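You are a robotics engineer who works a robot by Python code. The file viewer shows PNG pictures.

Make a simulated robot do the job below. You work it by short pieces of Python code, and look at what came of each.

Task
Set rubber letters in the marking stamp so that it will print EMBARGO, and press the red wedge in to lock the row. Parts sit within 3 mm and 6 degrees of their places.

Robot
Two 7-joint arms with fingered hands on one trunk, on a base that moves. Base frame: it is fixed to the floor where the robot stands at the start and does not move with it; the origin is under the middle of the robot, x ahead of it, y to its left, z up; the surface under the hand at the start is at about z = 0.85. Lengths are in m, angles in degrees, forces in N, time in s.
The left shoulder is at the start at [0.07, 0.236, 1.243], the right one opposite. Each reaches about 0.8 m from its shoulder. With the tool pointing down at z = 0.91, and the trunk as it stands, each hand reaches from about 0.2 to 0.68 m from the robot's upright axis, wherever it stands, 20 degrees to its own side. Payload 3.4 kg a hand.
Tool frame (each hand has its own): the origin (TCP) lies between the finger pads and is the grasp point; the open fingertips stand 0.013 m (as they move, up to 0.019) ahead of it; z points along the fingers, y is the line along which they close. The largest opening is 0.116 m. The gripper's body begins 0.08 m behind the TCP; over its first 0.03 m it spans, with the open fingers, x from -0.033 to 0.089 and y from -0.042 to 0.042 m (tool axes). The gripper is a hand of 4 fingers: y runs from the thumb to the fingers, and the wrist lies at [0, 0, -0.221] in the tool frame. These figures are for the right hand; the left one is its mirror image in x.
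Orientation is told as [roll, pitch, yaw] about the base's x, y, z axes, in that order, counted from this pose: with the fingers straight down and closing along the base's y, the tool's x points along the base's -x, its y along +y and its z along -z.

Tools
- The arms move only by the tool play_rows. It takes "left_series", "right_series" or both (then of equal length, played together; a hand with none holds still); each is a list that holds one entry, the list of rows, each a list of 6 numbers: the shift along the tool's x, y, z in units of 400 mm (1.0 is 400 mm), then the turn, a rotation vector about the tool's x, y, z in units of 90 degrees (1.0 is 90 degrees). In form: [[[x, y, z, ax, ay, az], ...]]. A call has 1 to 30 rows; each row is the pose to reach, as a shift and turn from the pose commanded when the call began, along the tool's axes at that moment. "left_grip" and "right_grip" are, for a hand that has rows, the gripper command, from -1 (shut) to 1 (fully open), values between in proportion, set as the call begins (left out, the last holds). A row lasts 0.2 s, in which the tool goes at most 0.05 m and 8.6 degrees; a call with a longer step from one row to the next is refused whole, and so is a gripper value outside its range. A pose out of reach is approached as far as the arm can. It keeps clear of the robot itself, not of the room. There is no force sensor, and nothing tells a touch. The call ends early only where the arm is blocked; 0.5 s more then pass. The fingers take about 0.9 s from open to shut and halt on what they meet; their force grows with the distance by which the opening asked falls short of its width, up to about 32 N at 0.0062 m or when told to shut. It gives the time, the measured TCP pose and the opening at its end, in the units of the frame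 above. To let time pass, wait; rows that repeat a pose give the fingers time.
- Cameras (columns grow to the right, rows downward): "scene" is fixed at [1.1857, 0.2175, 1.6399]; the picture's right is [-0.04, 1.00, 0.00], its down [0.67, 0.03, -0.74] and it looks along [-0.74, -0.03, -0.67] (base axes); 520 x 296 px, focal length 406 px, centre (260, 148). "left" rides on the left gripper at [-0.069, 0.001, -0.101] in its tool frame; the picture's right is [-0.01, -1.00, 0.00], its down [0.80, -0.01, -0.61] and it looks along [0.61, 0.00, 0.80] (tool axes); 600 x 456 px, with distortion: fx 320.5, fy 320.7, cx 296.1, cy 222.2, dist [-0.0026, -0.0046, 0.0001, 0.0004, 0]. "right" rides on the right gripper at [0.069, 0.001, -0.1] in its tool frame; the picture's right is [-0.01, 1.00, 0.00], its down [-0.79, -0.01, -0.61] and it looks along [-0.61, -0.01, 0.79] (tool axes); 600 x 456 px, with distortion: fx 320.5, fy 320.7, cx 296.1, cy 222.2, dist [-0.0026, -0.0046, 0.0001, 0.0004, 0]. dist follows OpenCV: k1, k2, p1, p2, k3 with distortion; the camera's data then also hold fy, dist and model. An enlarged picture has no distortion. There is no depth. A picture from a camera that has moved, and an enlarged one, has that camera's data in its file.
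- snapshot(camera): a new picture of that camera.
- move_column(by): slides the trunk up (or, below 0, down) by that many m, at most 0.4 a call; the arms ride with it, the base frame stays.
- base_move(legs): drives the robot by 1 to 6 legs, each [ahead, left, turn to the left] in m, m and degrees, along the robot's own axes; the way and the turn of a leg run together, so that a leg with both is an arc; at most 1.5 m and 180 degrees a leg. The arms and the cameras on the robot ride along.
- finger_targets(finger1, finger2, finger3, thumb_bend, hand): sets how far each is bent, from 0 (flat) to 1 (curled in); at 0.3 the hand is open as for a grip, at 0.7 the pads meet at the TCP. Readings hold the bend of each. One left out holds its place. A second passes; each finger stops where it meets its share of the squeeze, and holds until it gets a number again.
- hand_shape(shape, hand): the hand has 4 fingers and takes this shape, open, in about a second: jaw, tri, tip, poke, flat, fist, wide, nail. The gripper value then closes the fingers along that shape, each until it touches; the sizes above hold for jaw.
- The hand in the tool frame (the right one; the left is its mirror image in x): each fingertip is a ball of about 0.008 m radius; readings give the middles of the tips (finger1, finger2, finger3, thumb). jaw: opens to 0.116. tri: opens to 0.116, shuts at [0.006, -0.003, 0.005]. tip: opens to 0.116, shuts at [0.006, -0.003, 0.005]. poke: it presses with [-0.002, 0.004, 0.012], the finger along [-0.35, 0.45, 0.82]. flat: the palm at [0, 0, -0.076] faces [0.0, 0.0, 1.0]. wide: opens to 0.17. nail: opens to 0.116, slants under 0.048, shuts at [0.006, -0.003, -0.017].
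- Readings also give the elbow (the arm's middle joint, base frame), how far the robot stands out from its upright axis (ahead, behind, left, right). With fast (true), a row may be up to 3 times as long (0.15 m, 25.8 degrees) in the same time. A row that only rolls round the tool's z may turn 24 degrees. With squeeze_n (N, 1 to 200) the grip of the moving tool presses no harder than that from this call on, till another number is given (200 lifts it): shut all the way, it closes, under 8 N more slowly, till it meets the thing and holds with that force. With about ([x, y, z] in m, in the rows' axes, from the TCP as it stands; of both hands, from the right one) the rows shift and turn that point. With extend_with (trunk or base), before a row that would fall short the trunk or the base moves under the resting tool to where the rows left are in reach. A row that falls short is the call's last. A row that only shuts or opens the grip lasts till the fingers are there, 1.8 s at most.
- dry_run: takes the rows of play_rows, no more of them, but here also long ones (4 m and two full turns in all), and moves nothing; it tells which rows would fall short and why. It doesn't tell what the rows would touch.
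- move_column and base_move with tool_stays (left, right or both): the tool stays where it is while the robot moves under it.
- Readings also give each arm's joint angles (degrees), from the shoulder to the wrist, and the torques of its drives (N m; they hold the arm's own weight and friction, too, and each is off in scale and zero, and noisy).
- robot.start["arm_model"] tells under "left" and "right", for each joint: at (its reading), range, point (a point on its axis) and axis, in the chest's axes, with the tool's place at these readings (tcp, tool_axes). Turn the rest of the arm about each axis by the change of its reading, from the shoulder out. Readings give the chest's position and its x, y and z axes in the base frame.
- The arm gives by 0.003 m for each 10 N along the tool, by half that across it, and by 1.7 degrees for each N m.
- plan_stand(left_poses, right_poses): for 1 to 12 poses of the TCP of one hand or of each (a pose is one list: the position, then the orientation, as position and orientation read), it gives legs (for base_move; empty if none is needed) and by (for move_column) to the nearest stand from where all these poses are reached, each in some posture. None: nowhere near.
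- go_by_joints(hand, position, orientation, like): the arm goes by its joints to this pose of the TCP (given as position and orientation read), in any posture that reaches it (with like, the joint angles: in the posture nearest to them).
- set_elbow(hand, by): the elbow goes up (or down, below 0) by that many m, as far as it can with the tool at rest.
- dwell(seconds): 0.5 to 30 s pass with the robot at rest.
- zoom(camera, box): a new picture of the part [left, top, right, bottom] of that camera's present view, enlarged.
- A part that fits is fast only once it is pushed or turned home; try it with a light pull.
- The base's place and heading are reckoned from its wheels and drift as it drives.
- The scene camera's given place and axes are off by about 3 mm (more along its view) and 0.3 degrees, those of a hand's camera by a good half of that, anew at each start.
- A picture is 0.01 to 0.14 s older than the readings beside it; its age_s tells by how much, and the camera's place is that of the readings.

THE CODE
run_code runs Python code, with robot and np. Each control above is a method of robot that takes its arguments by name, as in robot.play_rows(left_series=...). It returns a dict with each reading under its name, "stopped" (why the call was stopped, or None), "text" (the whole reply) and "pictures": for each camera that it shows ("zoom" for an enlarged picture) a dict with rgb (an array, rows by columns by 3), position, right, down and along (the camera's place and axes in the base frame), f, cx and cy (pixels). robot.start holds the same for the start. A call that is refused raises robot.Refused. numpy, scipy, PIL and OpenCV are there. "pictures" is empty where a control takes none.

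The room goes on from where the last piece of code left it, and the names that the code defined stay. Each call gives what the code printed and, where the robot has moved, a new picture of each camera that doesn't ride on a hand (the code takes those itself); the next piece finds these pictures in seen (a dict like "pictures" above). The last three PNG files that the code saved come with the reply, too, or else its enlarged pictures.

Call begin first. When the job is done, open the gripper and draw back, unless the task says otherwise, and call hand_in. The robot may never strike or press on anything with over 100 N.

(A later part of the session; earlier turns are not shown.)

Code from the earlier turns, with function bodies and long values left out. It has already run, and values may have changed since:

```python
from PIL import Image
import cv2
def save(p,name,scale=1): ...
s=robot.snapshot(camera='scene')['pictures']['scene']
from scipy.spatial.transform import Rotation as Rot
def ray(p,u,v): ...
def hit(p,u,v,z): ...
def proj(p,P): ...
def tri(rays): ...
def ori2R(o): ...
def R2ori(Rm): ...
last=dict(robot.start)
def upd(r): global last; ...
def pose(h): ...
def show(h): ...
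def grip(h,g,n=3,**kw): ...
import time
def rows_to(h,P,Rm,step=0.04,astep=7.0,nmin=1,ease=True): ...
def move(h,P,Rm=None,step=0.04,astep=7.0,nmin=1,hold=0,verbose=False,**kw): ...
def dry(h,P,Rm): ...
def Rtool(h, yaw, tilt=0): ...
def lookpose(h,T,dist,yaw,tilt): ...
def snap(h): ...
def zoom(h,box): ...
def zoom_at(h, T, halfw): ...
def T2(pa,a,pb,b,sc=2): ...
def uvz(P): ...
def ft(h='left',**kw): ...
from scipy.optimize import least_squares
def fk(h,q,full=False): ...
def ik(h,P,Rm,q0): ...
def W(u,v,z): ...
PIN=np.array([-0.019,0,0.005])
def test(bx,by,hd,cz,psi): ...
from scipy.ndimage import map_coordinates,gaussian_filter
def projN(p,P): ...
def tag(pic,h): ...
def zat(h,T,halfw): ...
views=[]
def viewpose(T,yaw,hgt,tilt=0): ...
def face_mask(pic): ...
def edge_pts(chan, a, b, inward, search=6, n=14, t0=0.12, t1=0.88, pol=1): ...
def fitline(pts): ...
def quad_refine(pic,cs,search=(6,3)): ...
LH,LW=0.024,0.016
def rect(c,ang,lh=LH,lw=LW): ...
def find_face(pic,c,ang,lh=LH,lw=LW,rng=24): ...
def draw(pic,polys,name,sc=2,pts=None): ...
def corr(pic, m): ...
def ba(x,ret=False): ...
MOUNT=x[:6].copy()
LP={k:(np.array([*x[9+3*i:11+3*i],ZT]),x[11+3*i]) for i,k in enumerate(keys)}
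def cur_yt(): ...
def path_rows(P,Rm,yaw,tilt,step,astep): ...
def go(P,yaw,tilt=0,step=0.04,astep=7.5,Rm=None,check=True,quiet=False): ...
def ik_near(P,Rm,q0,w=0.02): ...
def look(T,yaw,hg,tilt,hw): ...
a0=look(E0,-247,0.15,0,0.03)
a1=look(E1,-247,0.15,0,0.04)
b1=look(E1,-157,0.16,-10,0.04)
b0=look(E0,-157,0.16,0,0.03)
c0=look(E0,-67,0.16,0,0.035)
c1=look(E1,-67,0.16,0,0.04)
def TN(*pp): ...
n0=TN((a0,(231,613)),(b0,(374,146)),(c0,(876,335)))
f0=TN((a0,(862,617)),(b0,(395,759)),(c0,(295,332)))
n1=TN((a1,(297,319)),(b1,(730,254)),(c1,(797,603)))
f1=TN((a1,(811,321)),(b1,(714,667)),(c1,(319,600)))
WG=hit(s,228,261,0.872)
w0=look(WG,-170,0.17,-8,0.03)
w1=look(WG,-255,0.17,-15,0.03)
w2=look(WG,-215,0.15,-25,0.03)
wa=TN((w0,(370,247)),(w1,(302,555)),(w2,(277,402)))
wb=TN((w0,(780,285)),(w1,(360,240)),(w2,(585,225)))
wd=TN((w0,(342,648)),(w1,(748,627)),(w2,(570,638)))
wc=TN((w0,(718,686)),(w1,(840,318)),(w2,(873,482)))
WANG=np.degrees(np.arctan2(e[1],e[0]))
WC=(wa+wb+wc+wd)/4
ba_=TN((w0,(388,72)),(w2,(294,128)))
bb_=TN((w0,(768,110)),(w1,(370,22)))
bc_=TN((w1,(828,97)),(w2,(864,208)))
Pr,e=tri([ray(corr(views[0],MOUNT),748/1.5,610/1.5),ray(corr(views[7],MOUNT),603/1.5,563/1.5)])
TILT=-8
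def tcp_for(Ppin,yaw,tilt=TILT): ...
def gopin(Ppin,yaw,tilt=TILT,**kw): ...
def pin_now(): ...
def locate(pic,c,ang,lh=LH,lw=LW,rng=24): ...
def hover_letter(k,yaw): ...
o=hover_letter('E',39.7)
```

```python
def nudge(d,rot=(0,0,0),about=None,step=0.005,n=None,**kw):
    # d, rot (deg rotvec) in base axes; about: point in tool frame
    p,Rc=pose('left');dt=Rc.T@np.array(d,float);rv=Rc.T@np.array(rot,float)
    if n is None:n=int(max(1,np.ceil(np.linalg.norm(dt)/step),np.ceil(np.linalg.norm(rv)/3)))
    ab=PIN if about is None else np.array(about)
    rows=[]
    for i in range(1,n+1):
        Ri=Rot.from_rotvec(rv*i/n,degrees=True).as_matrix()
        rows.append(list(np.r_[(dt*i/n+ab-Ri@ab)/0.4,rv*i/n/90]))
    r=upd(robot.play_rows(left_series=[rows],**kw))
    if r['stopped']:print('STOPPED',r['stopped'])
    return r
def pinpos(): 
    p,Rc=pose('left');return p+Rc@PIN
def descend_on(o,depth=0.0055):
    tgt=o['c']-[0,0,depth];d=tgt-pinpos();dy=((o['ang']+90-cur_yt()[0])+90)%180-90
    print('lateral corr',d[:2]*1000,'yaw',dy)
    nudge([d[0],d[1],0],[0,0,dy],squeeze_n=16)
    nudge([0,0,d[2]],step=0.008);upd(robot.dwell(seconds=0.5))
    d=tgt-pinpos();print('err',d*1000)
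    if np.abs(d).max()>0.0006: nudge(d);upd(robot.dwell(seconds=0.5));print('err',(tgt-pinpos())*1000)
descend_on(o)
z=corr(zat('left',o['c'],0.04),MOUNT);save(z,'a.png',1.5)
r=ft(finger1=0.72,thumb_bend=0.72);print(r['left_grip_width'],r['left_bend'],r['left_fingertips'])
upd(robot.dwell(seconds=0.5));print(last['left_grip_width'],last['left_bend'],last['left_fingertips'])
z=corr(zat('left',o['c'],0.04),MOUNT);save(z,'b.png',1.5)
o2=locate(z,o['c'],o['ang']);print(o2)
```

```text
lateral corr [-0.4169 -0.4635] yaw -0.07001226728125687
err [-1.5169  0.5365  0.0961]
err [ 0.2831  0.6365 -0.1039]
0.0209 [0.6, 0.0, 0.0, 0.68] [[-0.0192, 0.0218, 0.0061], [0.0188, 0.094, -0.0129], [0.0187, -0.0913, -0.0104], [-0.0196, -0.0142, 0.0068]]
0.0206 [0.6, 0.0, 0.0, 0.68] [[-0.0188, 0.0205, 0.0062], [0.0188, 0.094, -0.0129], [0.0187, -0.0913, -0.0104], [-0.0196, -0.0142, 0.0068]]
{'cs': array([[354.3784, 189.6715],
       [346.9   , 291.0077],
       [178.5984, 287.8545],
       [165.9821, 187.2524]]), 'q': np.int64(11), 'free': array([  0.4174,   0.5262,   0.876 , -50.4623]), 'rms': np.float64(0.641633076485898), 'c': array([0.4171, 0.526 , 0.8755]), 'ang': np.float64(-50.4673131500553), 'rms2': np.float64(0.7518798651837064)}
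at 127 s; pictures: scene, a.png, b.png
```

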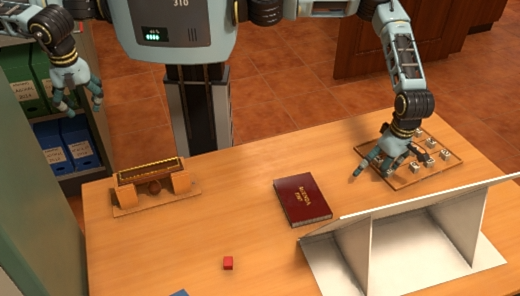

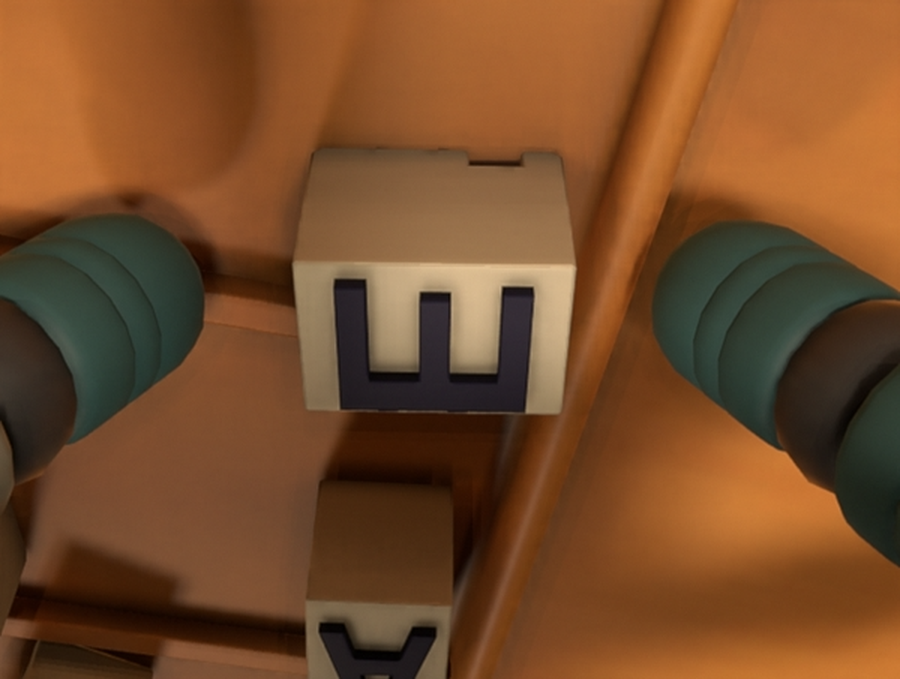

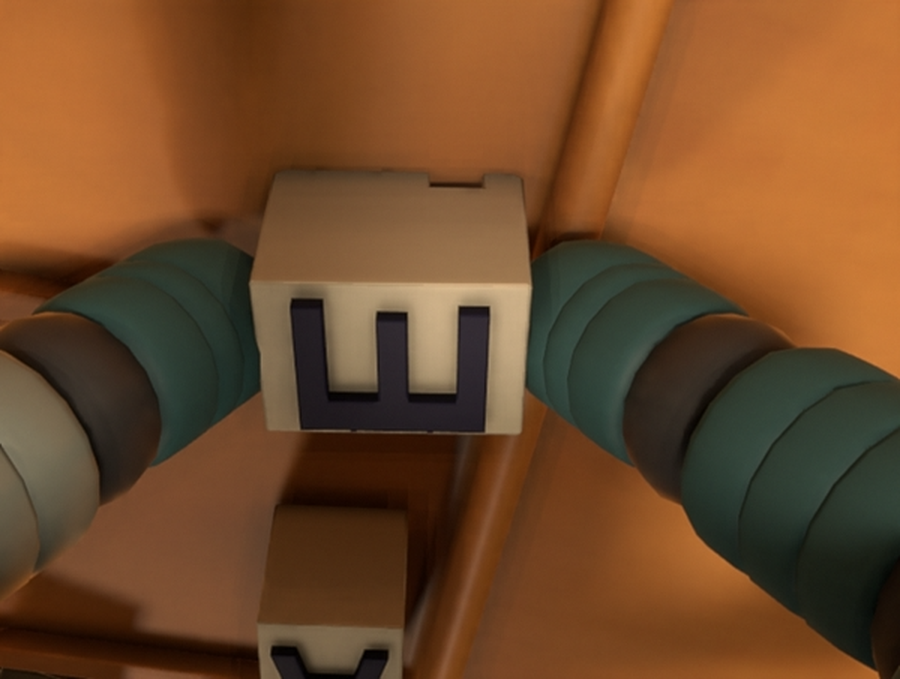

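```python
LZ=0.022
def box_edges(lh,lw,lz,front):
    # body frame: origin at top-face centre, x=head, y=left of head, z=up ; front=+1/-1: the y side facing the camera
    h,w=lh/2,lw/2
    E=[((h,w,0),(h,-w,0)),((h,-w,0),(-h,-w,0)),((-h,-w,0),(-h,w,0)),((-h,w,0),(h,w,0))]
    E+=[((h,front*w,-0.001),(h,front*w,-lz+0.003)),((-h,front*w,-0.001),(-h,front*w,-lz+0.003))]
    E+=[((-h+0.001,front*(w-0.0004),-lz),(0.003,front*(w-0.0004),-lz))]
    return np.array(E,float)
def fit6(pic,c,Rm,lh=LH,lw=LW,lz=LZ,searches=(5,2.5,2),freeh=False,use_bottom=True,chan=None):
    ch=gaussian_filter(pic['rgb'][...,2].astype(float) if chan is None else chan,0.7)
    front=np.sign((pic['position']-c)@Rm[:,1])
    x=np.zeros(7)
    def model(x):
        Rr=Rot.from_rotvec(x[3:6]).as_matrix()@Rm;E=box_edges(lh,lw,lz+(x[6] if freeh else 0),front)
        if not use_bottom:E=E[:6]
        return projN(pic,(E.reshape(-1,3)@Rr.T+c+x[:3])).reshape(-1,2,2)
    for sr in searches:
        M=model(x);ctop=M[:4].reshape(-1,2).mean(0);cfr=M[4:6].reshape(-1,2).mean(0)
        pts=[edge_pts(ch,m[0],m[1],ctop if i<4 else cfr,sr,n=20,t0=.08,t1=.92) for i,m in enumerate(M)]
        def res(x):
            M=model(x);r=[]
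            for m,p in zip(M,pts):
                if len(p)==0:continue
                d=m[1]-m[0];d/=np.linalg.norm(d);r.append((p-m[0])@np.array([-d[1],d[0]]))
            return np.r_[np.concatenate(r),x[6]*(0 if freeh else 1000)]
        s_=least_squares(res,x,loss='cauchy',f_scale=0.4,x_scale=[.001]*3+[.01]*3+[.001]);x=s_.x
    return dict(c=c+x[:3],R=Rot.from_rotvec(x[3:6]).as_matrix()@Rm,M=model(x),pts=np.vstack([p for p in pts if len(p)]),mad=np.median(np.abs(s_.fun)),dh=x[6],n=[len(p) for p in pts])
def Rz(a):return Rot.from_euler('z',a,degrees=True).as_matrix()
def eul(Rm):return Rot.from_matrix(Rm).as_euler('xyz',degrees=True)
f=fit6(z,o2['c'],Rz(o2['ang']),freeh=True);print('standing',f['c'],eul(f['R']),f['dh'],f['mad'],f['n'])
draw(z,list(f['M']),'a.png',1.5,f['pts'])
def to_tool(pic,f): return pic['tR'].T@(f['c']-pic['tp']),pic['tR'].T@f['R']
HC,HR=to_tool(z,f);print(HC*1000)
nudge([0,0,0.012],step=0.006);nudge([0,0,0.05],step=0.02);upd(robot.dwell(seconds=0.5))
def held(name='b.png',hw=0.035,**kw):
    global HC,HR
    p,Rc=pose('left');c=p+Rc@HC;Rm=Rc@HR
    z=corr(zat('left',c-[0,0,0.006],hw),MOUNT)
    cs,q=find_face(z,c,np.degrees(np.arctan2(Rm[1,0],Rm[0,0])),rng=30)
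    if cs is not None and q>=9:
        c=hit(z,*cs.mean(0),c[2])
    f=fit6(z,c,Rm,**kw);HC,HR=to_tool(z,f)
    print('held',(HC*1000).round(2),'base',f['c'],eul(f['R']).round(2),'mad %.2f'%f['mad'],f['n'],'tips',last['left_fingertips'][0],last['left_fingertips'][3])
    if name:draw(z,list(f['M']),name,1.5)
    return z,f
z,f=held()
```

```text
standing [0.4173 0.5262 0.8758] [ -1.1325   0.1784 -50.6732] -0.0004340247003072532 0.19537498323344965 [20, 20, 20, 20, 20, 20, 20]
[-17.6271   4.1331   0.4886]
held [-19.38   4.05  -1.06] base [0.4173 0.5276 0.9377] [ 15.32  -6.29 -51.01] mad 0.24 [20, 10, 6, 4, 5, 18, 0] tips [-0.0193, 0.021, 0.0074] [-0.0196, -0.0142, 0.0068]
at 130 s; pictures: scene, a.png, b.png
```

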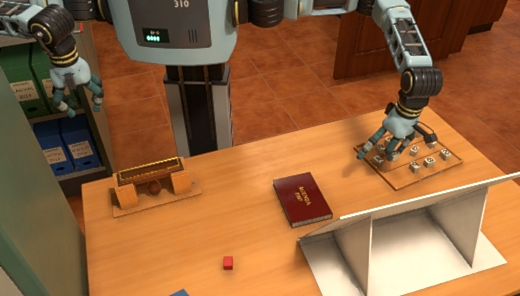

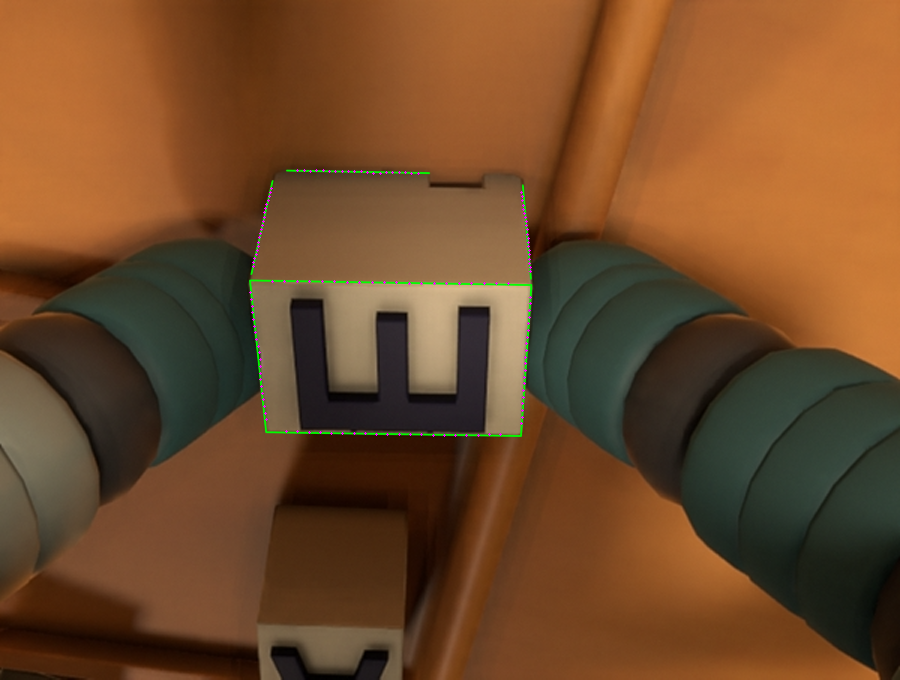

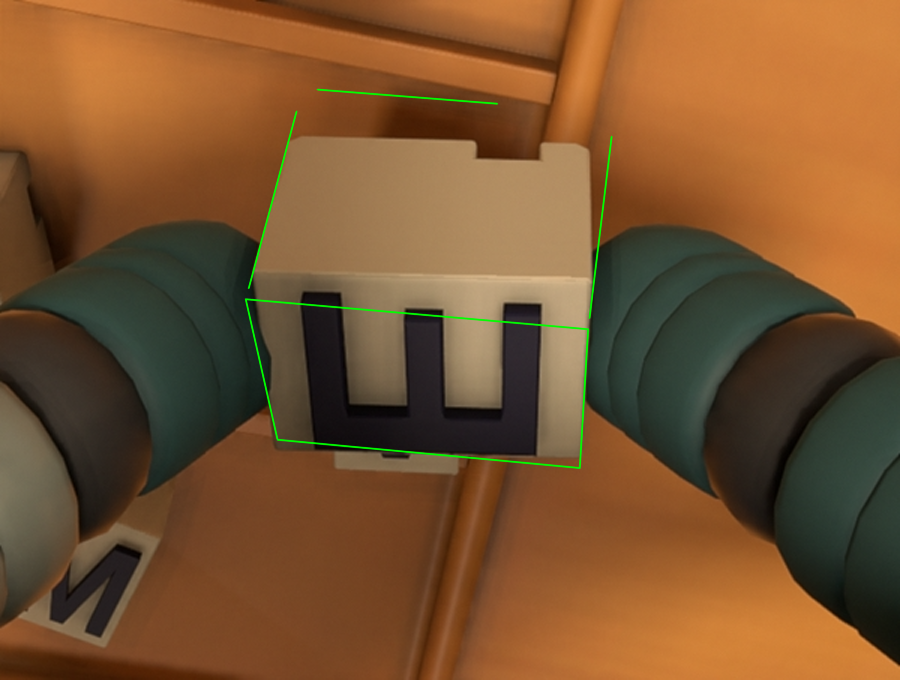

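```python
from scipy.optimize import minimize
def prep(pic):
    im=pic['rgb'].astype(float);R_,G_,B_=im[...,0],im[...,1],im[...,2]
    gl=(R_<80)&(B_>G_*0.85)&(R_>G_*0.95)   # glyph: dark violet
    gl=cv2.dilate(cv2.morphologyEx(gl.astype(np.uint8),cv2.MORPH_OPEN,np.ones((3,3))),np.ones((7,7)))>0
    return im,gl
def coarse6(pic,c,Rm,lh=LH,lw=LW,lz=LZ,nst=8,seed=0):
    im,gl=prep(pic);front=np.sign((pic['position']-c)@Rm[:,1]);E=box_edges(lh,lw,lz,front)
    ts=np.linspace(.05,.95,14);rs=np.random.RandomState(seed)
    G={}
    for sg in (3.5,1.3):
        G[sg]=[[gaussian_filter(im[...,k],sg,order=o)*sg*(~gl) for o in((0,1),(1,0))] for k in range(3)]
        G[sg]=np.array(G[sg]).transpose(2,3,0,1)
    sc=np.r_[[.001]*3,[.03]*3];H_,W_=im.shape[:2]
    def cost(y,sg):
        x=y*sc;Rr=Rot.from_rotvec(x[3:6]).as_matrix()@Rm
        M=projN(pic,E.reshape(-1,3)@Rr.T+c+x[:3]).reshape(-1,2,2)
        d=M[:,1]-M[:,0];P=M[:,0,None]+d[:,None]*ts[None,:,None]-0.5;d/=np.linalg.norm(d,axis=1)[:,None];nr=np.c_[-d[:,1],d[:,0]]
        P=np.clip(P,0,[W_-2,H_-2]);i=P.astype(int);fr=P-i;g=G[sg];fx=fr[...,0,None,None];fy=fr[...,1,None,None]
        v=g[i[...,1],i[...,0]]*(1-fx)*(1-fy)+g[i[...,1],i[...,0]+1]*fx*(1-fy)+g[i[...,1]+1,i[...,0]]*(1-fx)*fy+g[i[...,1]+1,i[...,0]+1]*fx*fy
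        m=np.linalg.norm((v*nr[:,None,None,:]).sum(-1),axis=-1)
        return -np.mean(np.tanh(m/14))+0.0008*(y**2).sum()
    best=None
    for k in range(nst):
        y=rs.randn(6)*np.r_[1,1,1,1.2,1.2,1.2]*(k>0)
        for sg in (3.5,1.3):
            r=minimize(cost,y,args=(sg,),method='Powell',options=dict(xtol=0.02,ftol=1e-3,maxfev=700));y=r.x
        if best is None or r.fun<best[0]:best=(r.fun,y)
    x=best[1]*sc
    return c+x[:3],Rot.from_rotvec(x[3:6]).as_matrix()@Rm,best[0]
def held(name='b.png',hw=0.035,z=None,**kw):
    global HC,HR
    p,Rc=pose('left');c=p+Rc@HC;Rm=Rc@HR
    if z is None:z=corr(zat('left',c-[0,0,0.006],hw),MOUNT)
    c,Rm,sc=coarse6(z,c,Rm,**kw)
    f=fit6(z,c,Rm,searches=(3,2),**kw);HC,HR=to_tool(z,f)
    print('held',(HC*1000).round(2),'base',f['c'],eul(f['R']).round(2),'score %.2f mad %.2f'%(sc,f['mad']),f['n'],'tips',last['left_fingertips'][0],last['left_fingertips'][3])
    if name:draw(z,list(f['M']),name,1.5)
    return z,f
HC=np.array([-17.6,4.1,0.5])/1000;HR=pose('left')[1].T@Rz(-50.5);LZ=0.0216
t0=time.time();z,f=held(lz=LZ);print(time.time()-t0)
```

```text
held [-20.21   3.89   0.38] base [0.4179 0.5278 0.9362] [ -1.02  -1.26 -50.36] score -0.84 mad 0.20 [20, 15, 10, 20, 20, 20, 20] tips [-0.0193, 0.021, 0.0074] [-0.0196, -0.0142, 0.0068]
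3.8789520263671875
at 130 s; pictures: b.png
```

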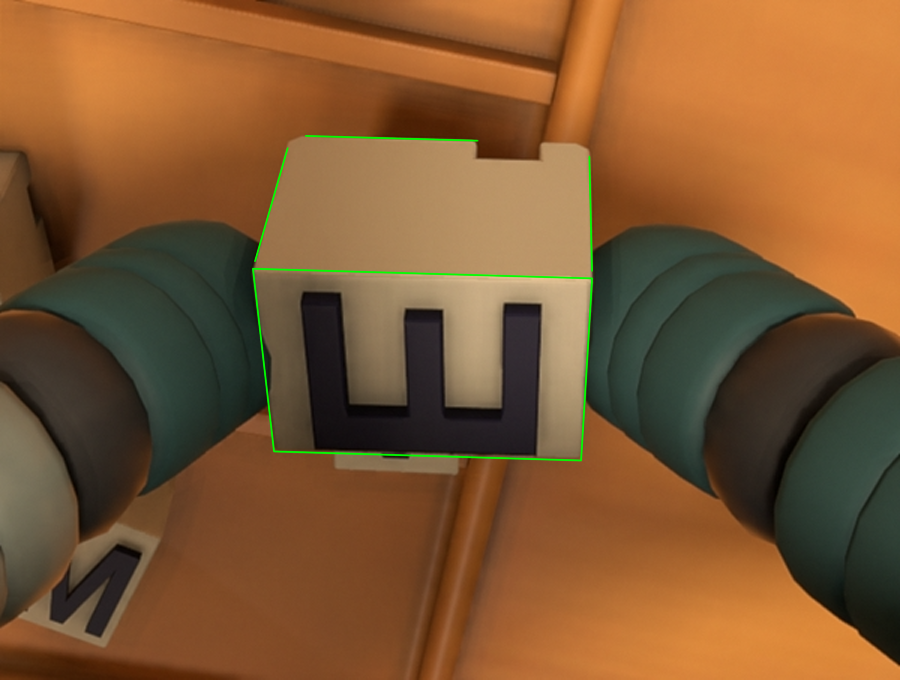

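```python
def snap(h): return upd(robot.snapshot(camera=h))['pictures'][h]
def zoom(h,box): return upd(robot.zoom(camera=h,box=[int(round(b)) for b in box]))['pictures']['zoom']
print([ (v['tR'].T@(v['position']-v['tp'])*1000).round(1) for v in views])
z,f=held(lz=LZ,name=None);print((z['tR'].T@(z['position']-z['tp'])*1000).round(1),MOUNT[:3]*1000)
# channel frame
CA=23.1;CU=Rz(CA)[:,0];CV=Rz(CA)[:,1];ZF=0.9387;ZR=0.9474
C0=(n0+f0)/2+CV*0.004;C0[2]=ZF
def chan(P): d=np.array(P)-C0;return np.array([d@CU,d@CV,d[2]])*1000
def Cw(u,v,z): return C0+(CU*u+CV*v+np.array([0,0,z]))/1000
print(chan((n1+f1)/2))
def tool_for(c,Rm):
    Rt=Rm@HR.T;return c-Rt@HC,Rt
def yt(Rt,ref):
    yv=Rt[:,1];yaw=np.degrees(np.arctan2(-yv[0],yv[1]));yaw+=360*round((ref-yaw)/360);return yaw,np.degrees(np.arcsin(-Rt[2,0]))
def carry(psi,v,hz=35):
    y0=cur_yt()[0]
    p=pose('left')[0];go([p[0],p[1],1.0],y0,TILT,step=0.03)
    go([0.48,0.30,1.04],y0+(psi-y0)*0.5,TILT)
    P,Rt=tool_for(Cw(0,v,21.6+hz),Rz(CA));y,t=yt(Rt,psi)
    go(P+[0,0,0.035],y,t,Rm=Rt);go(P,y,t,Rm=Rt,step=0.02);upd(robot.dwell(seconds=0.5));show('left')
carry(-247,11)
z,f=held(lz=LZ);print(chan(f['c']))
save(corr(zat('left',Cw(0,10,20),0.05),MOUNT),'a.png',1.5)
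```

```text
[array([ -71.7,    2. , -101.8]), array([ -69.6,    1.7, -100.9]), array([ -66.7,    1. , -101.9]), array([ -66.4,    1.9, -102.5]), array([ -68. ,    2.1, -102.6]), array([ -69.1,    1.4, -101.8]), array([ -68.6,    0.4, -102.1]), array([ -70. ,    1.2, -102. ]), array([ -70.2,    1.4, -101.9])]
held [-20.18   3.89   0.43] base [0.4178 0.5278 0.9361] [ -1.02  -1.18 -50.43] score -0.84 mad 0.15 [20, 15, 11, 20, 20, 20, 20] tips [-0.0193, 0.021, 0.0074] [-0.0196, -0.0142, 0.0068]
[ -71.5   -1.8 -101.6] [-0.963  -1.7956 -0.0638]
[  0.0025 137.6931   8.8693]
left [0.5453, -0.1474, 0.9999] [1.1, 7.0, 113.7] w 0.0039 j [79.6, 3.5, -80.7, 86.3, 78.1, -90.6, -75.3] stop None
held [-18.71   0.76  -1.43] base [ 0.5371 -0.1305  0.999 ] [-0.86 -1.41 24.66] score -0.37 mad 0.14 [3, 16, 1, 9, 8, 6, 1] tips [-0.0192, 0.0123, 0.0035] [-0.0189, -0.0075, 0.0039]
[ 3.6553 10.2356 60.3488]
at 142 s; pictures: scene, b.png, a.png
```

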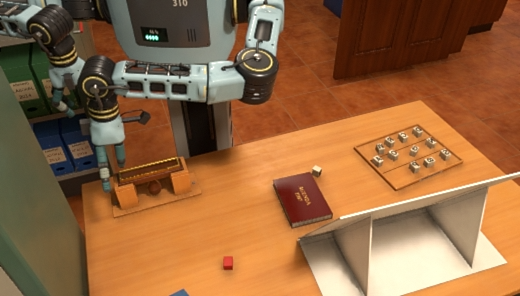

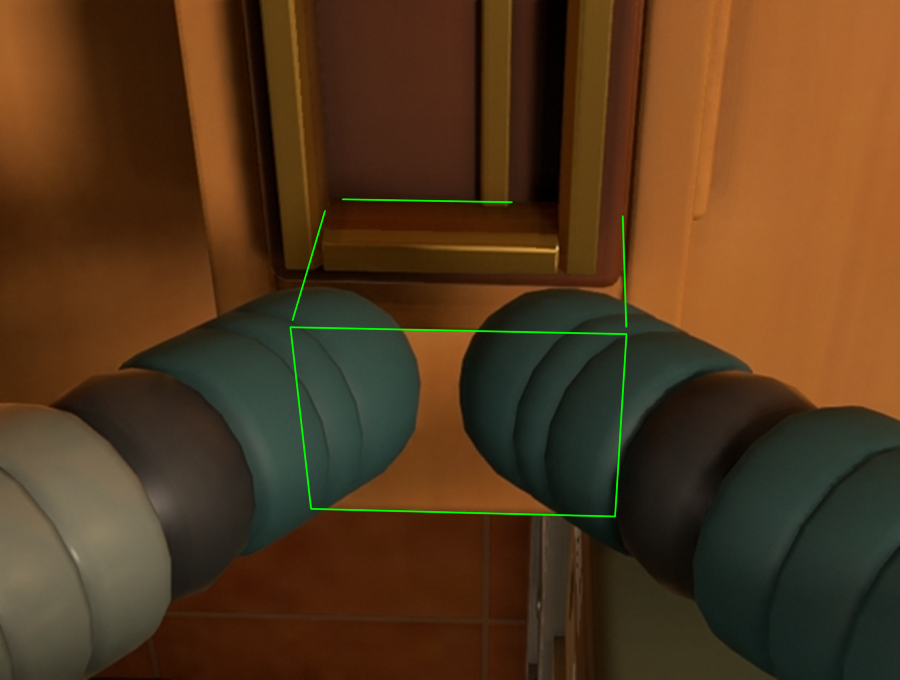

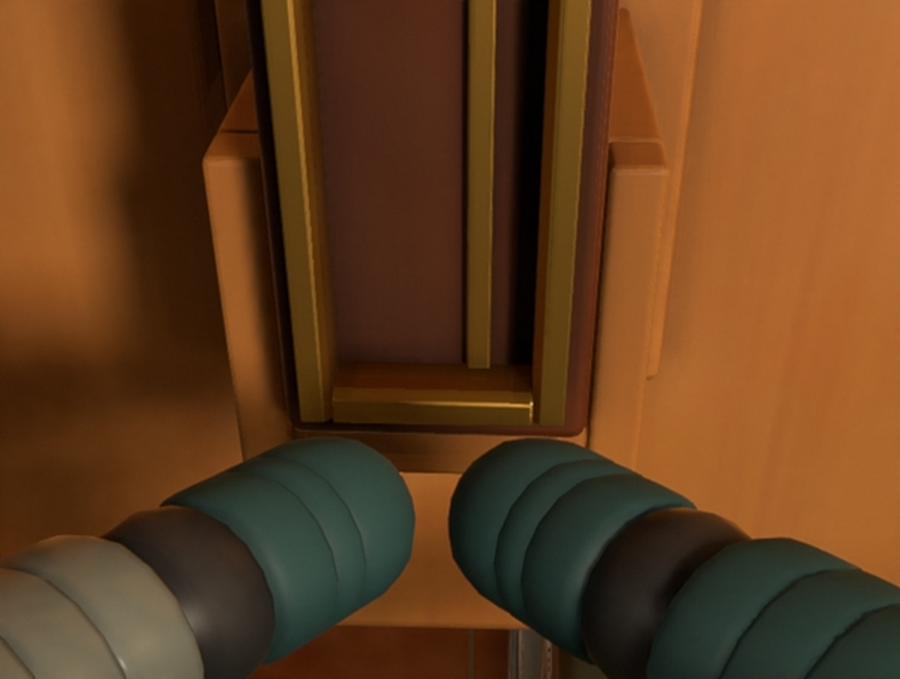

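```python
print(last['text'])
zz=upd(robot.zoom(camera='scene',box=[295,155,340,185]))['pictures']['zoom'];save(zz,'a.png',2)
print(hit(s,317,171,0.86))
```

```text
2.58 times; it has an f, cx and cy of its own
[0.4122 0.3369 0.86  ]
at 142 s; pictures: a.png
```

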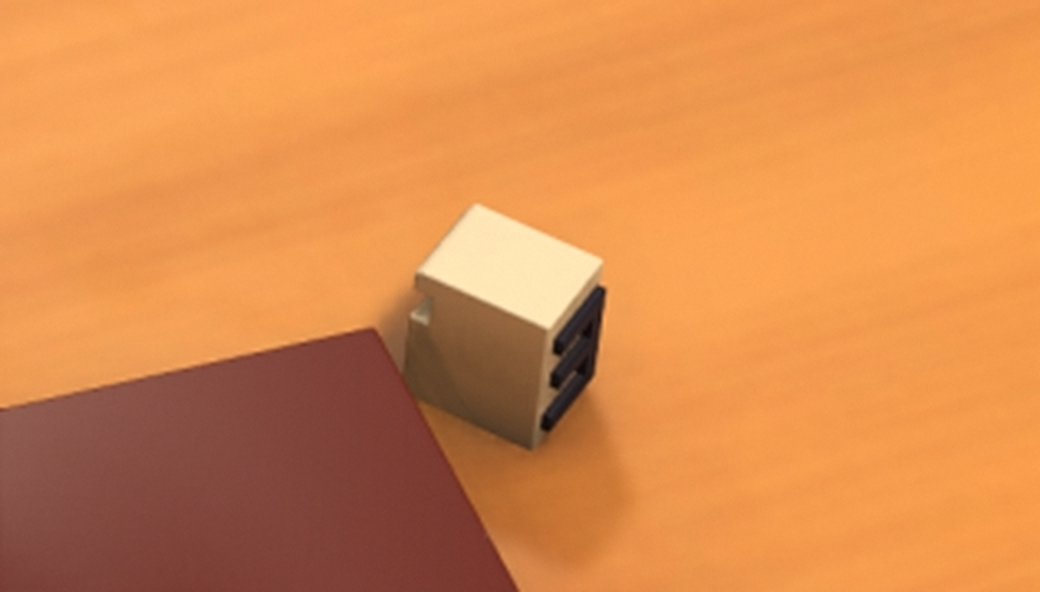

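```python
print(last['left_bend'],last['left_fingertips'])
ft(finger1=0.45,thumb_bend=0.45)
go([0.53,-0.12,1.05],-247,0)
EP=np.array([0.412,0.337,0.865])
P,Rm=viewpose(EP,-120,0.2,0);go([0.48,0.15,1.05],-170,0)
e0=look(EP,-120,0.19,0,0.06);show('left')
e1=look(EP,-30,0.19,0,0.06);show('left')
save(e0,'a.png',2);save(e1,'b.png',2)
```

```text
[0.67, 0.0, 0.0, 0.7] [[-0.0192, 0.0123, 0.0035], [0.0188, 0.094, -0.0129], [0.0187, -0.0913, -0.0104], [-0.0189, -0.0075, 0.0039]]
left [0.4028, 0.3211, 0.9546] [0.1, -0.1, -120.4] w 0.0734 j [68.5, 107.8, -83.6, 139.2, 83.4, -75.7, 2.1] stop None
left [0.4299, 0.3261, 0.9535] [0.3, 0.0, -29.8] w 0.0734 j [65.8, 102.3, -79.8, 133.7, 83.8, -76.8, 92.7] stop None
at 154 s; pictures: scene, a.png, b.png
```

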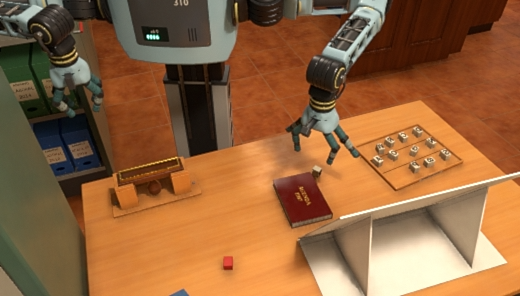

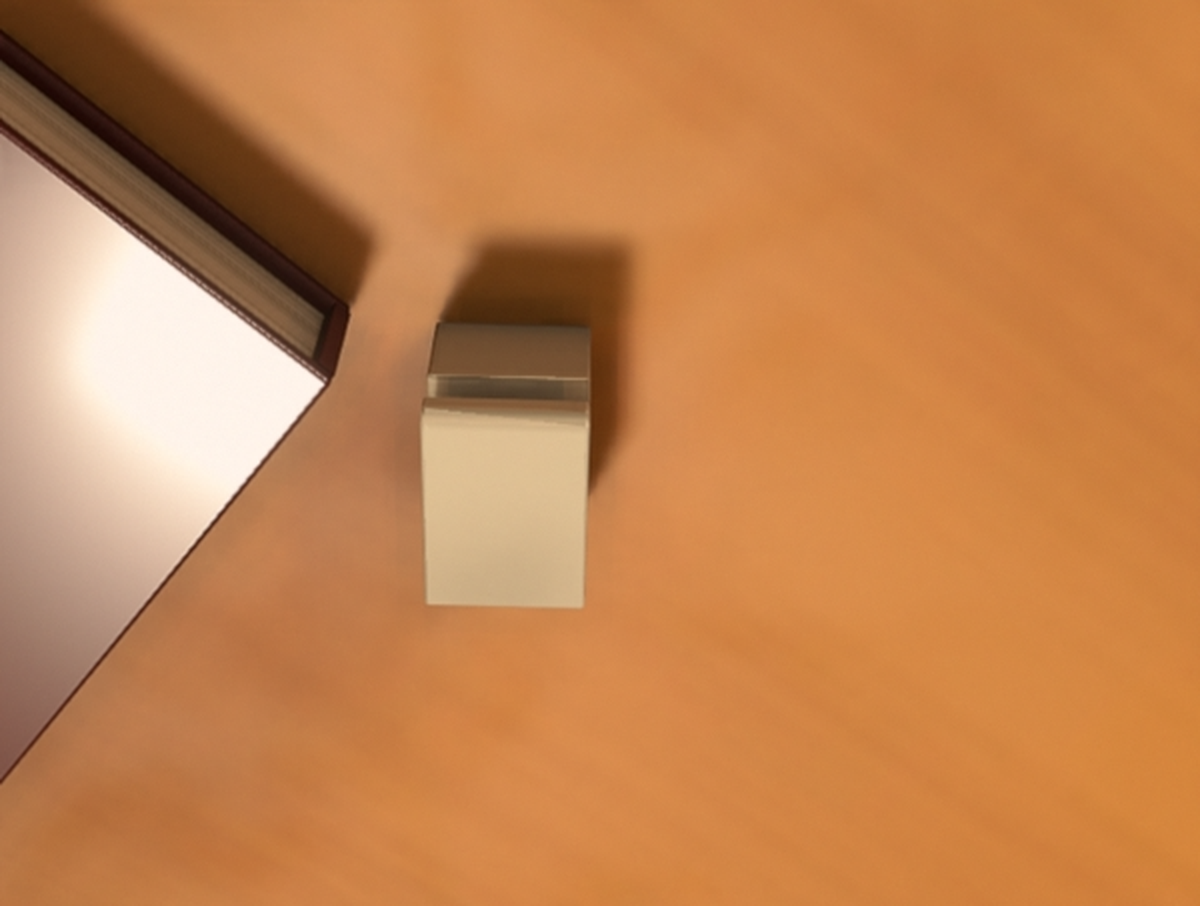

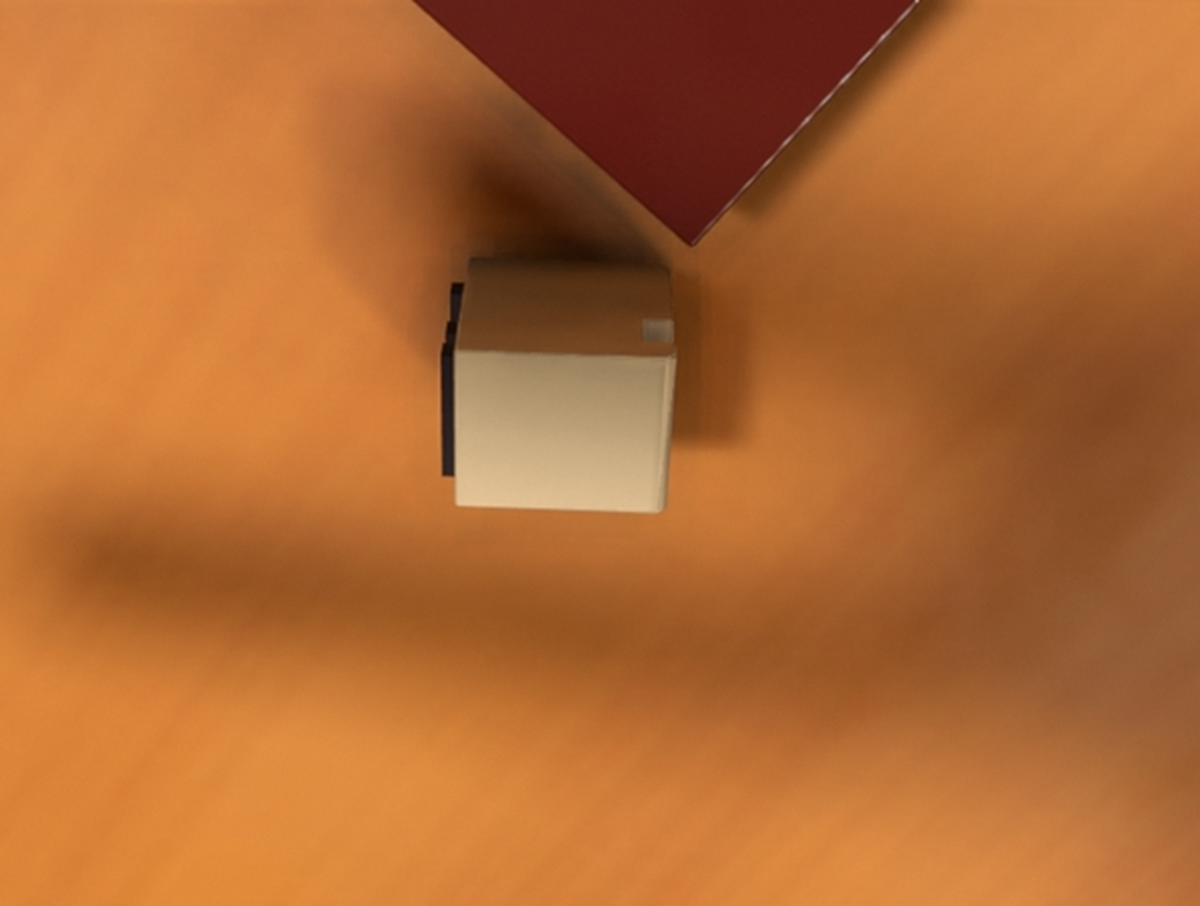

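```python
def TB(*pp):
    P,e=tri([ray(p,a[0]/2,a[1]/2) for p,a in pp]);print((P*1000).round(2),(np.array(e)*1000).round(2));return P
p1=TB((e0,(427,604)),(e1,(456,350)));p2=TB((e0,(584,607)),(e1,(456,506)))
p3=TB((e0,(421,413)),(e1,(677,355)));p4=TB((e0,(589,415)),(e1,(664,513)))
bk=TB((e0,(329,381)),(e1,(692,246)))
print(hit(e0,0,783/2,bk[2]),hit(e0,0,130/2,bk[2]))
print(np.linalg.norm(p1-p2),np.linalg.norm(p1-p3))
r=robot.snapshot(camera='left');print(r.keys(),r['text'])
for v in (e0,e1,a0,a1,b0,b1,c0,c1,w0,w1):print((v['tR'].T@(v['position']-v['tp'])*1000).round(1),(v['tR'].T@v['along']).round(4),v['age_s'])
```

```text
[431.   339.17 872.7 ] [0.01 0.01]
[417.39 347.41 872.66] [0.1 0.1]
[420.6  321.57 872.69] [0.14 0.14]
[406.85 329.98 872.47] [0.16 0.16]
[427.72 316.01 868.55] [0.04 0.04]
[0.4851 0.3365 0.8686] [0.4401 0.2821 0.8686]
0.015909515889381134 0.020448090120635563
dict_keys(['stopped', 'text', 'taken', 'pictures']) taken
[ -69.2   -0.2 -100.3] [ 0.6055 -0.0083  0.7958] 0.04
[ -70.2   -0.8 -100.1] [ 0.6054 -0.0058  0.7959] 0.026
[ -70.1   -2.4 -100.2] [ 0.6045 -0.0073  0.7966] 0.032
[ -70.4   -2.2 -102. ] [ 0.6042 -0.0072  0.7968] 0.041
[ -68.1   -1.8 -101.6] [ 0.6031 -0.0073  0.7976] 0.034
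[ -68.3   -1.  -101.5] [ 0.6049 -0.0079  0.7962] 0.042
[ -69.7    0.3 -100.5] [ 0.6048 -0.0083  0.7963] 0.051
[ -69.     0.5 -101.2] [ 0.6049 -0.0076  0.7963] 0.027
[ -67.7   -2.1 -101.1] [ 0.6052 -0.0085  0.796 ] 0.033
[ -69.4   -1.8 -102.2] [ 0.606  -0.0089  0.7954] 0.033
at 154 s; pictures: none, as the robot has not moved
```

```python
allp=[e0,e1,a0,a1,b0,b1,c0,c1,w0,w1,w2]+[corr(v,MOUNT) for v in views]
CT=np.mean([v['tR'].T@(v['position']-v['tp']) for v in allp],0)
CR=Rot.from_matrix([v['tR'].T@np.array([v['right'],v['down'],v['along']]).T for v in allp]).mean().as_matrix()
print(CT*1000,np.std([v['tR'].T@(v['position']-v['tp']) for v in allp],0)*1000)
def cpic(T,hw):
    z=corr(zat('left',T,hw),MOUNT)
    z['tR']=np.array([z['right'],z['down'],z['along']]).T@CR.T;z['tp']=z['position']-z['tR']@CT
    return z
EC=(p1+p2+p3+p4)/4;print(EC)
r=grip('left',-0.25,squeeze_n=16);print(r['left_shape'],r['left_fingertips'])
gopin(EC+[0,0,0.03],-30.6,-15);upd(robot.dwell(seconds=0.5))
z=cpic(EC,0.05);pp=z['tp']+z['tR']@PIN;print(pp-EC)
o=locate(z,EC,59.4,0.0215,0.016);print(o);draw(z,[o['cs']],'a.png',1.5)
```

```text
[ -69.4917   -0.8136 -101.5817] [1.2917 0.9072 0.8016]
[0.419  0.3345 0.8726]
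tip [[-0.0194, 0.0302, 0.0053], [0.0191, 0.0297, 0.0051], [0.0185, -0.0303, 0.0054], [-0.0189, -0.0302, 0.0051]]
[ 0.001  -0.0012  0.0307]
None
Traceback (most recent call last):
  File "code37", line 14, in <module>
    o=locate(z,EC,59.4,0.0215,0.016);print(o);draw(z,[o['cs']],'a.png',1.5)
                                                      ~^^^^^^
TypeError: 'NoneType' object is not subscriptable
at 159 s; pictures: scene, 265_zoom.png
```

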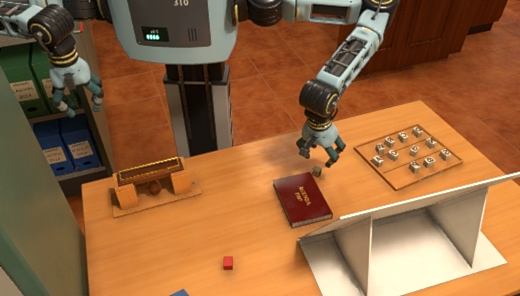

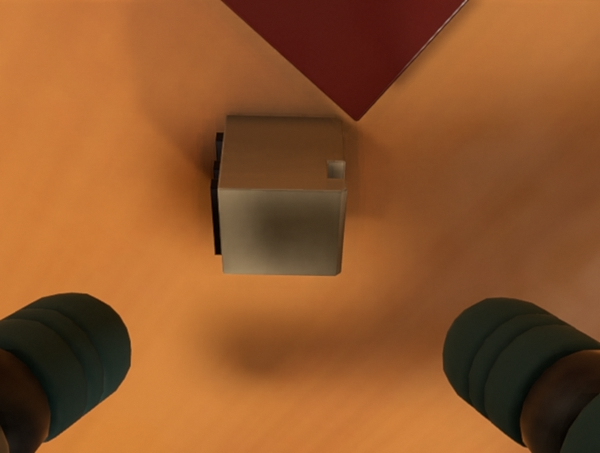

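```python
d=EC+Rz(59.4)[:,0]*0.0007-[0,0,0.011]-pp
nudge([d[0],d[1],0]);nudge([0,0,d[2]],step=0.008)
r=grip('left',-1,n=1);print(r['left_grip_width'],r['left_bend'],r['left_fingertips'])
nudge([0,0,0.004],step=0.002)
def strip(ims,name,cols=3):
    h=min(i.shape[0] for i in ims);w=min(i.shape[1] for i in ims);ims=[i[:h,:w] for i in ims]
    while len(ims)%cols:ims.append(np.zeros_like(ims[0]))
    Image.fromarray(np.vstack([np.hstack(ims[i:i+cols]) for i in range(0,len(ims),cols)]).astype(np.uint8)).save(name)
BOX=[296-75,160-57,296+75,160+57]
ims=[]
for i in range(6):
    ims.append(zoom('left',BOX)['rgb']);print(last['time'],last['left_grip_width'],last['left_bend'],last['left_fingertips'][0],last['left_fingertips'][3])
    if i<5:upd(robot.dwell(seconds=2))
strip(ims,'a.png')
```

```text
0.0118 [0.63, 0.7, 0.68, 0.63] [[-0.0191, 0.0173, 0.0048], [0.0189, 0.0072, 0.005], [0.0192, -0.01, 0.0051], [-0.0181, -0.0187, 0.0054]]
163.7 0.0106 [0.65, 0.72, 0.71, 0.64] [-0.0191, 0.0157, 0.0043] [-0.0185, -0.0163, 0.0037]
165.7 0.0106 [0.65, 0.72, 0.71, 0.64] [-0.0191, 0.0157, 0.0043] [-0.0185, -0.0163, 0.0037]
167.7 0.0106 [0.65, 0.72, 0.71, 0.64] [-0.0191, 0.0157, 0.0043] [-0.0185, -0.0163, 0.0037]
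169.7 0.0106 [0.65, 0.72, 0.71, 0.64] [-0.0191, 0.0157, 0.0043] [-0.0185, -0.0163, 0.0037]
171.7 0.0106 [0.65, 0.72, 0.71, 0.64] [-0.0191, 0.0157, 0.0043] [-0.0185, -0.0163, 0.0037]
173.7 0.0106 [0.65, 0.72, 0.71, 0.64] [-0.0191, 0.0157, 0.0043] [-0.0185, -0.0163, 0.0037]
at 174 s; pictures: scene, a.png
```

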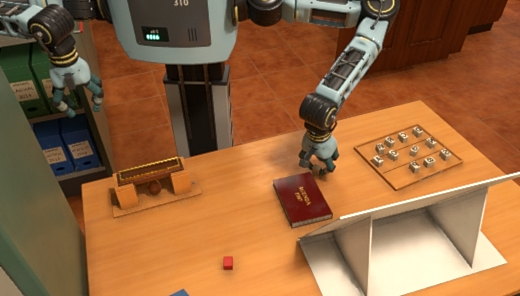

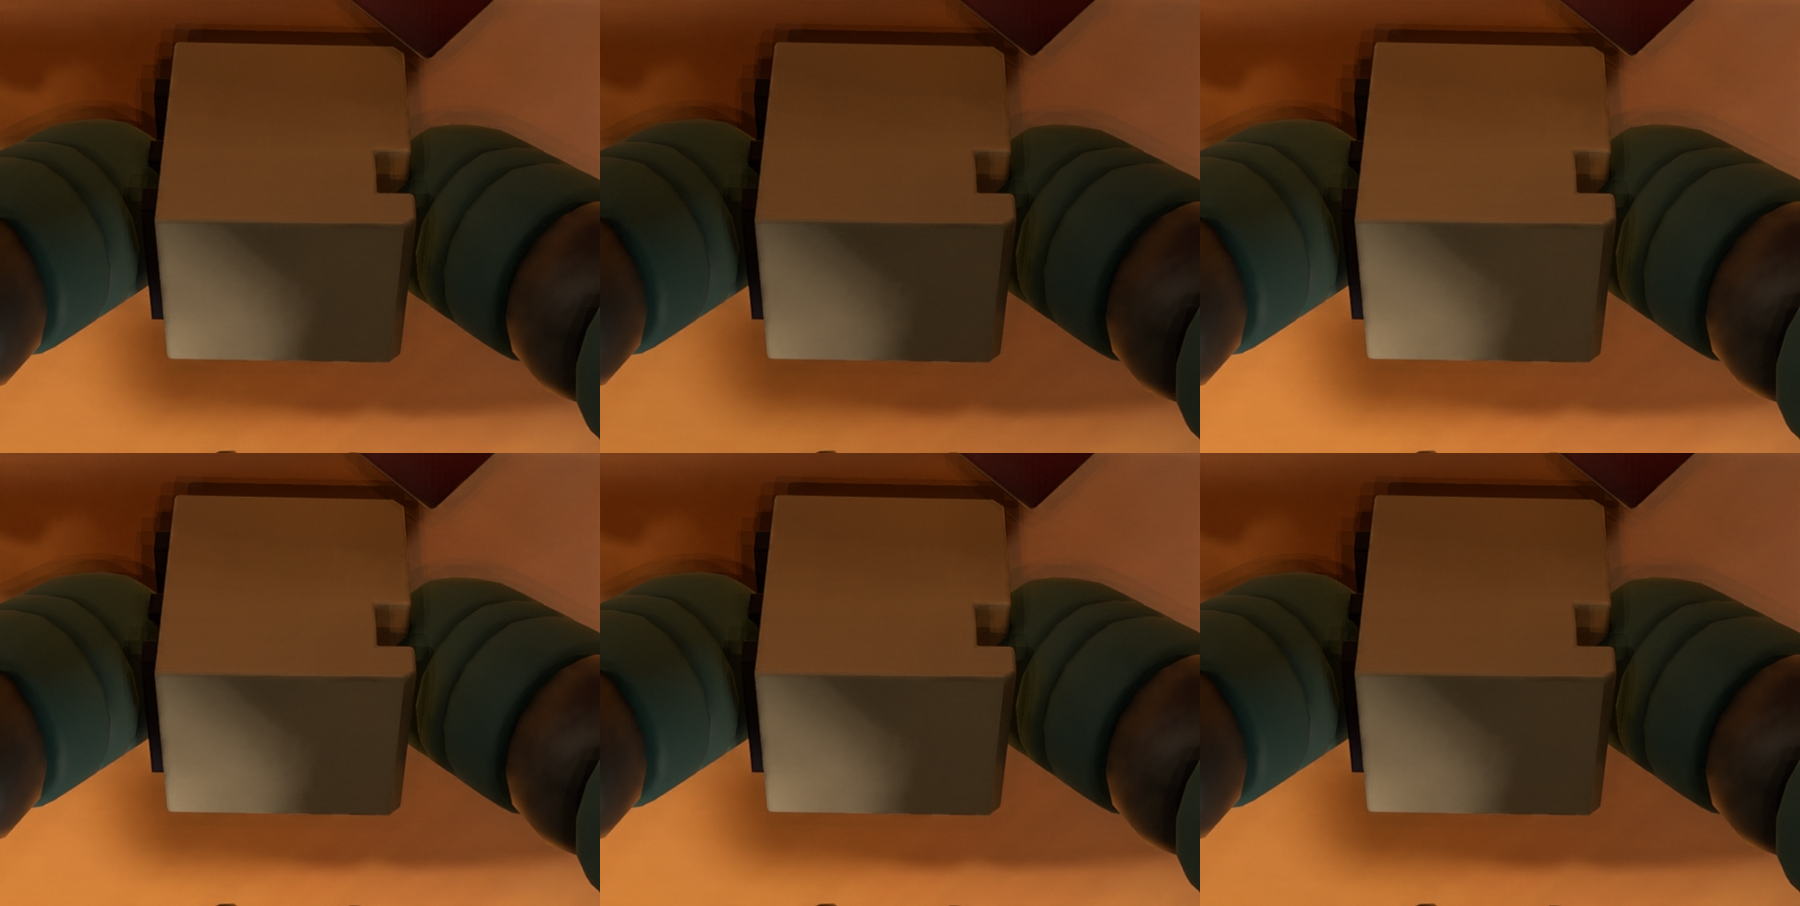

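```python
ims=[]
def watch(tagtxt=''):
    ims.append(zoom('left',BOX)['rgb']);f=last['left_fingertips'];print(tagtxt,last['time'],last['left_grip_width'],last['left_bend'],f[0],f[3])
def holding(lo=0.028):
    f=last['left_fingertips'];return f[0][1]-f[3][1]>lo
nudge([0,0,0.026],step=0.008);watch()
p0=pinpos();pe=np.array([0.55,0.14,p0[2]])
for s_ in (0.25,0.5,0.75,1.0):
    gopin(p0+(pe-p0)*s_,-30.6-59.4*s_,-15,step=0.03);watch()
    if not holding():print('LOST');break
strip(ims,'a.png')
```

```text
175.0 0.0106 [0.65, 0.72, 0.71, 0.64] [-0.0191, 0.0157, 0.0043] [-0.0185, -0.0163, 0.0037]
 176.0 0.0106 [0.65, 0.72, 0.71, 0.64] [-0.0191, 0.0157, 0.0043] [-0.0185, -0.0163, 0.0037]
 177.2 0.0107 [0.65, 0.72, 0.71, 0.64] [-0.0191, 0.0157, 0.0043] [-0.0185, -0.0163, 0.0037]
 178.6 0.0107 [0.65, 0.72, 0.71, 0.64] [-0.0191, 0.0157, 0.0043] [-0.0185, -0.0163, 0.0037]
 180.3 0.0107 [0.65, 0.72, 0.71, 0.64] [-0.0191, 0.0157, 0.0043] [-0.0185, -0.0163, 0.0037]
at 180 s; pictures: scene, a.png
```

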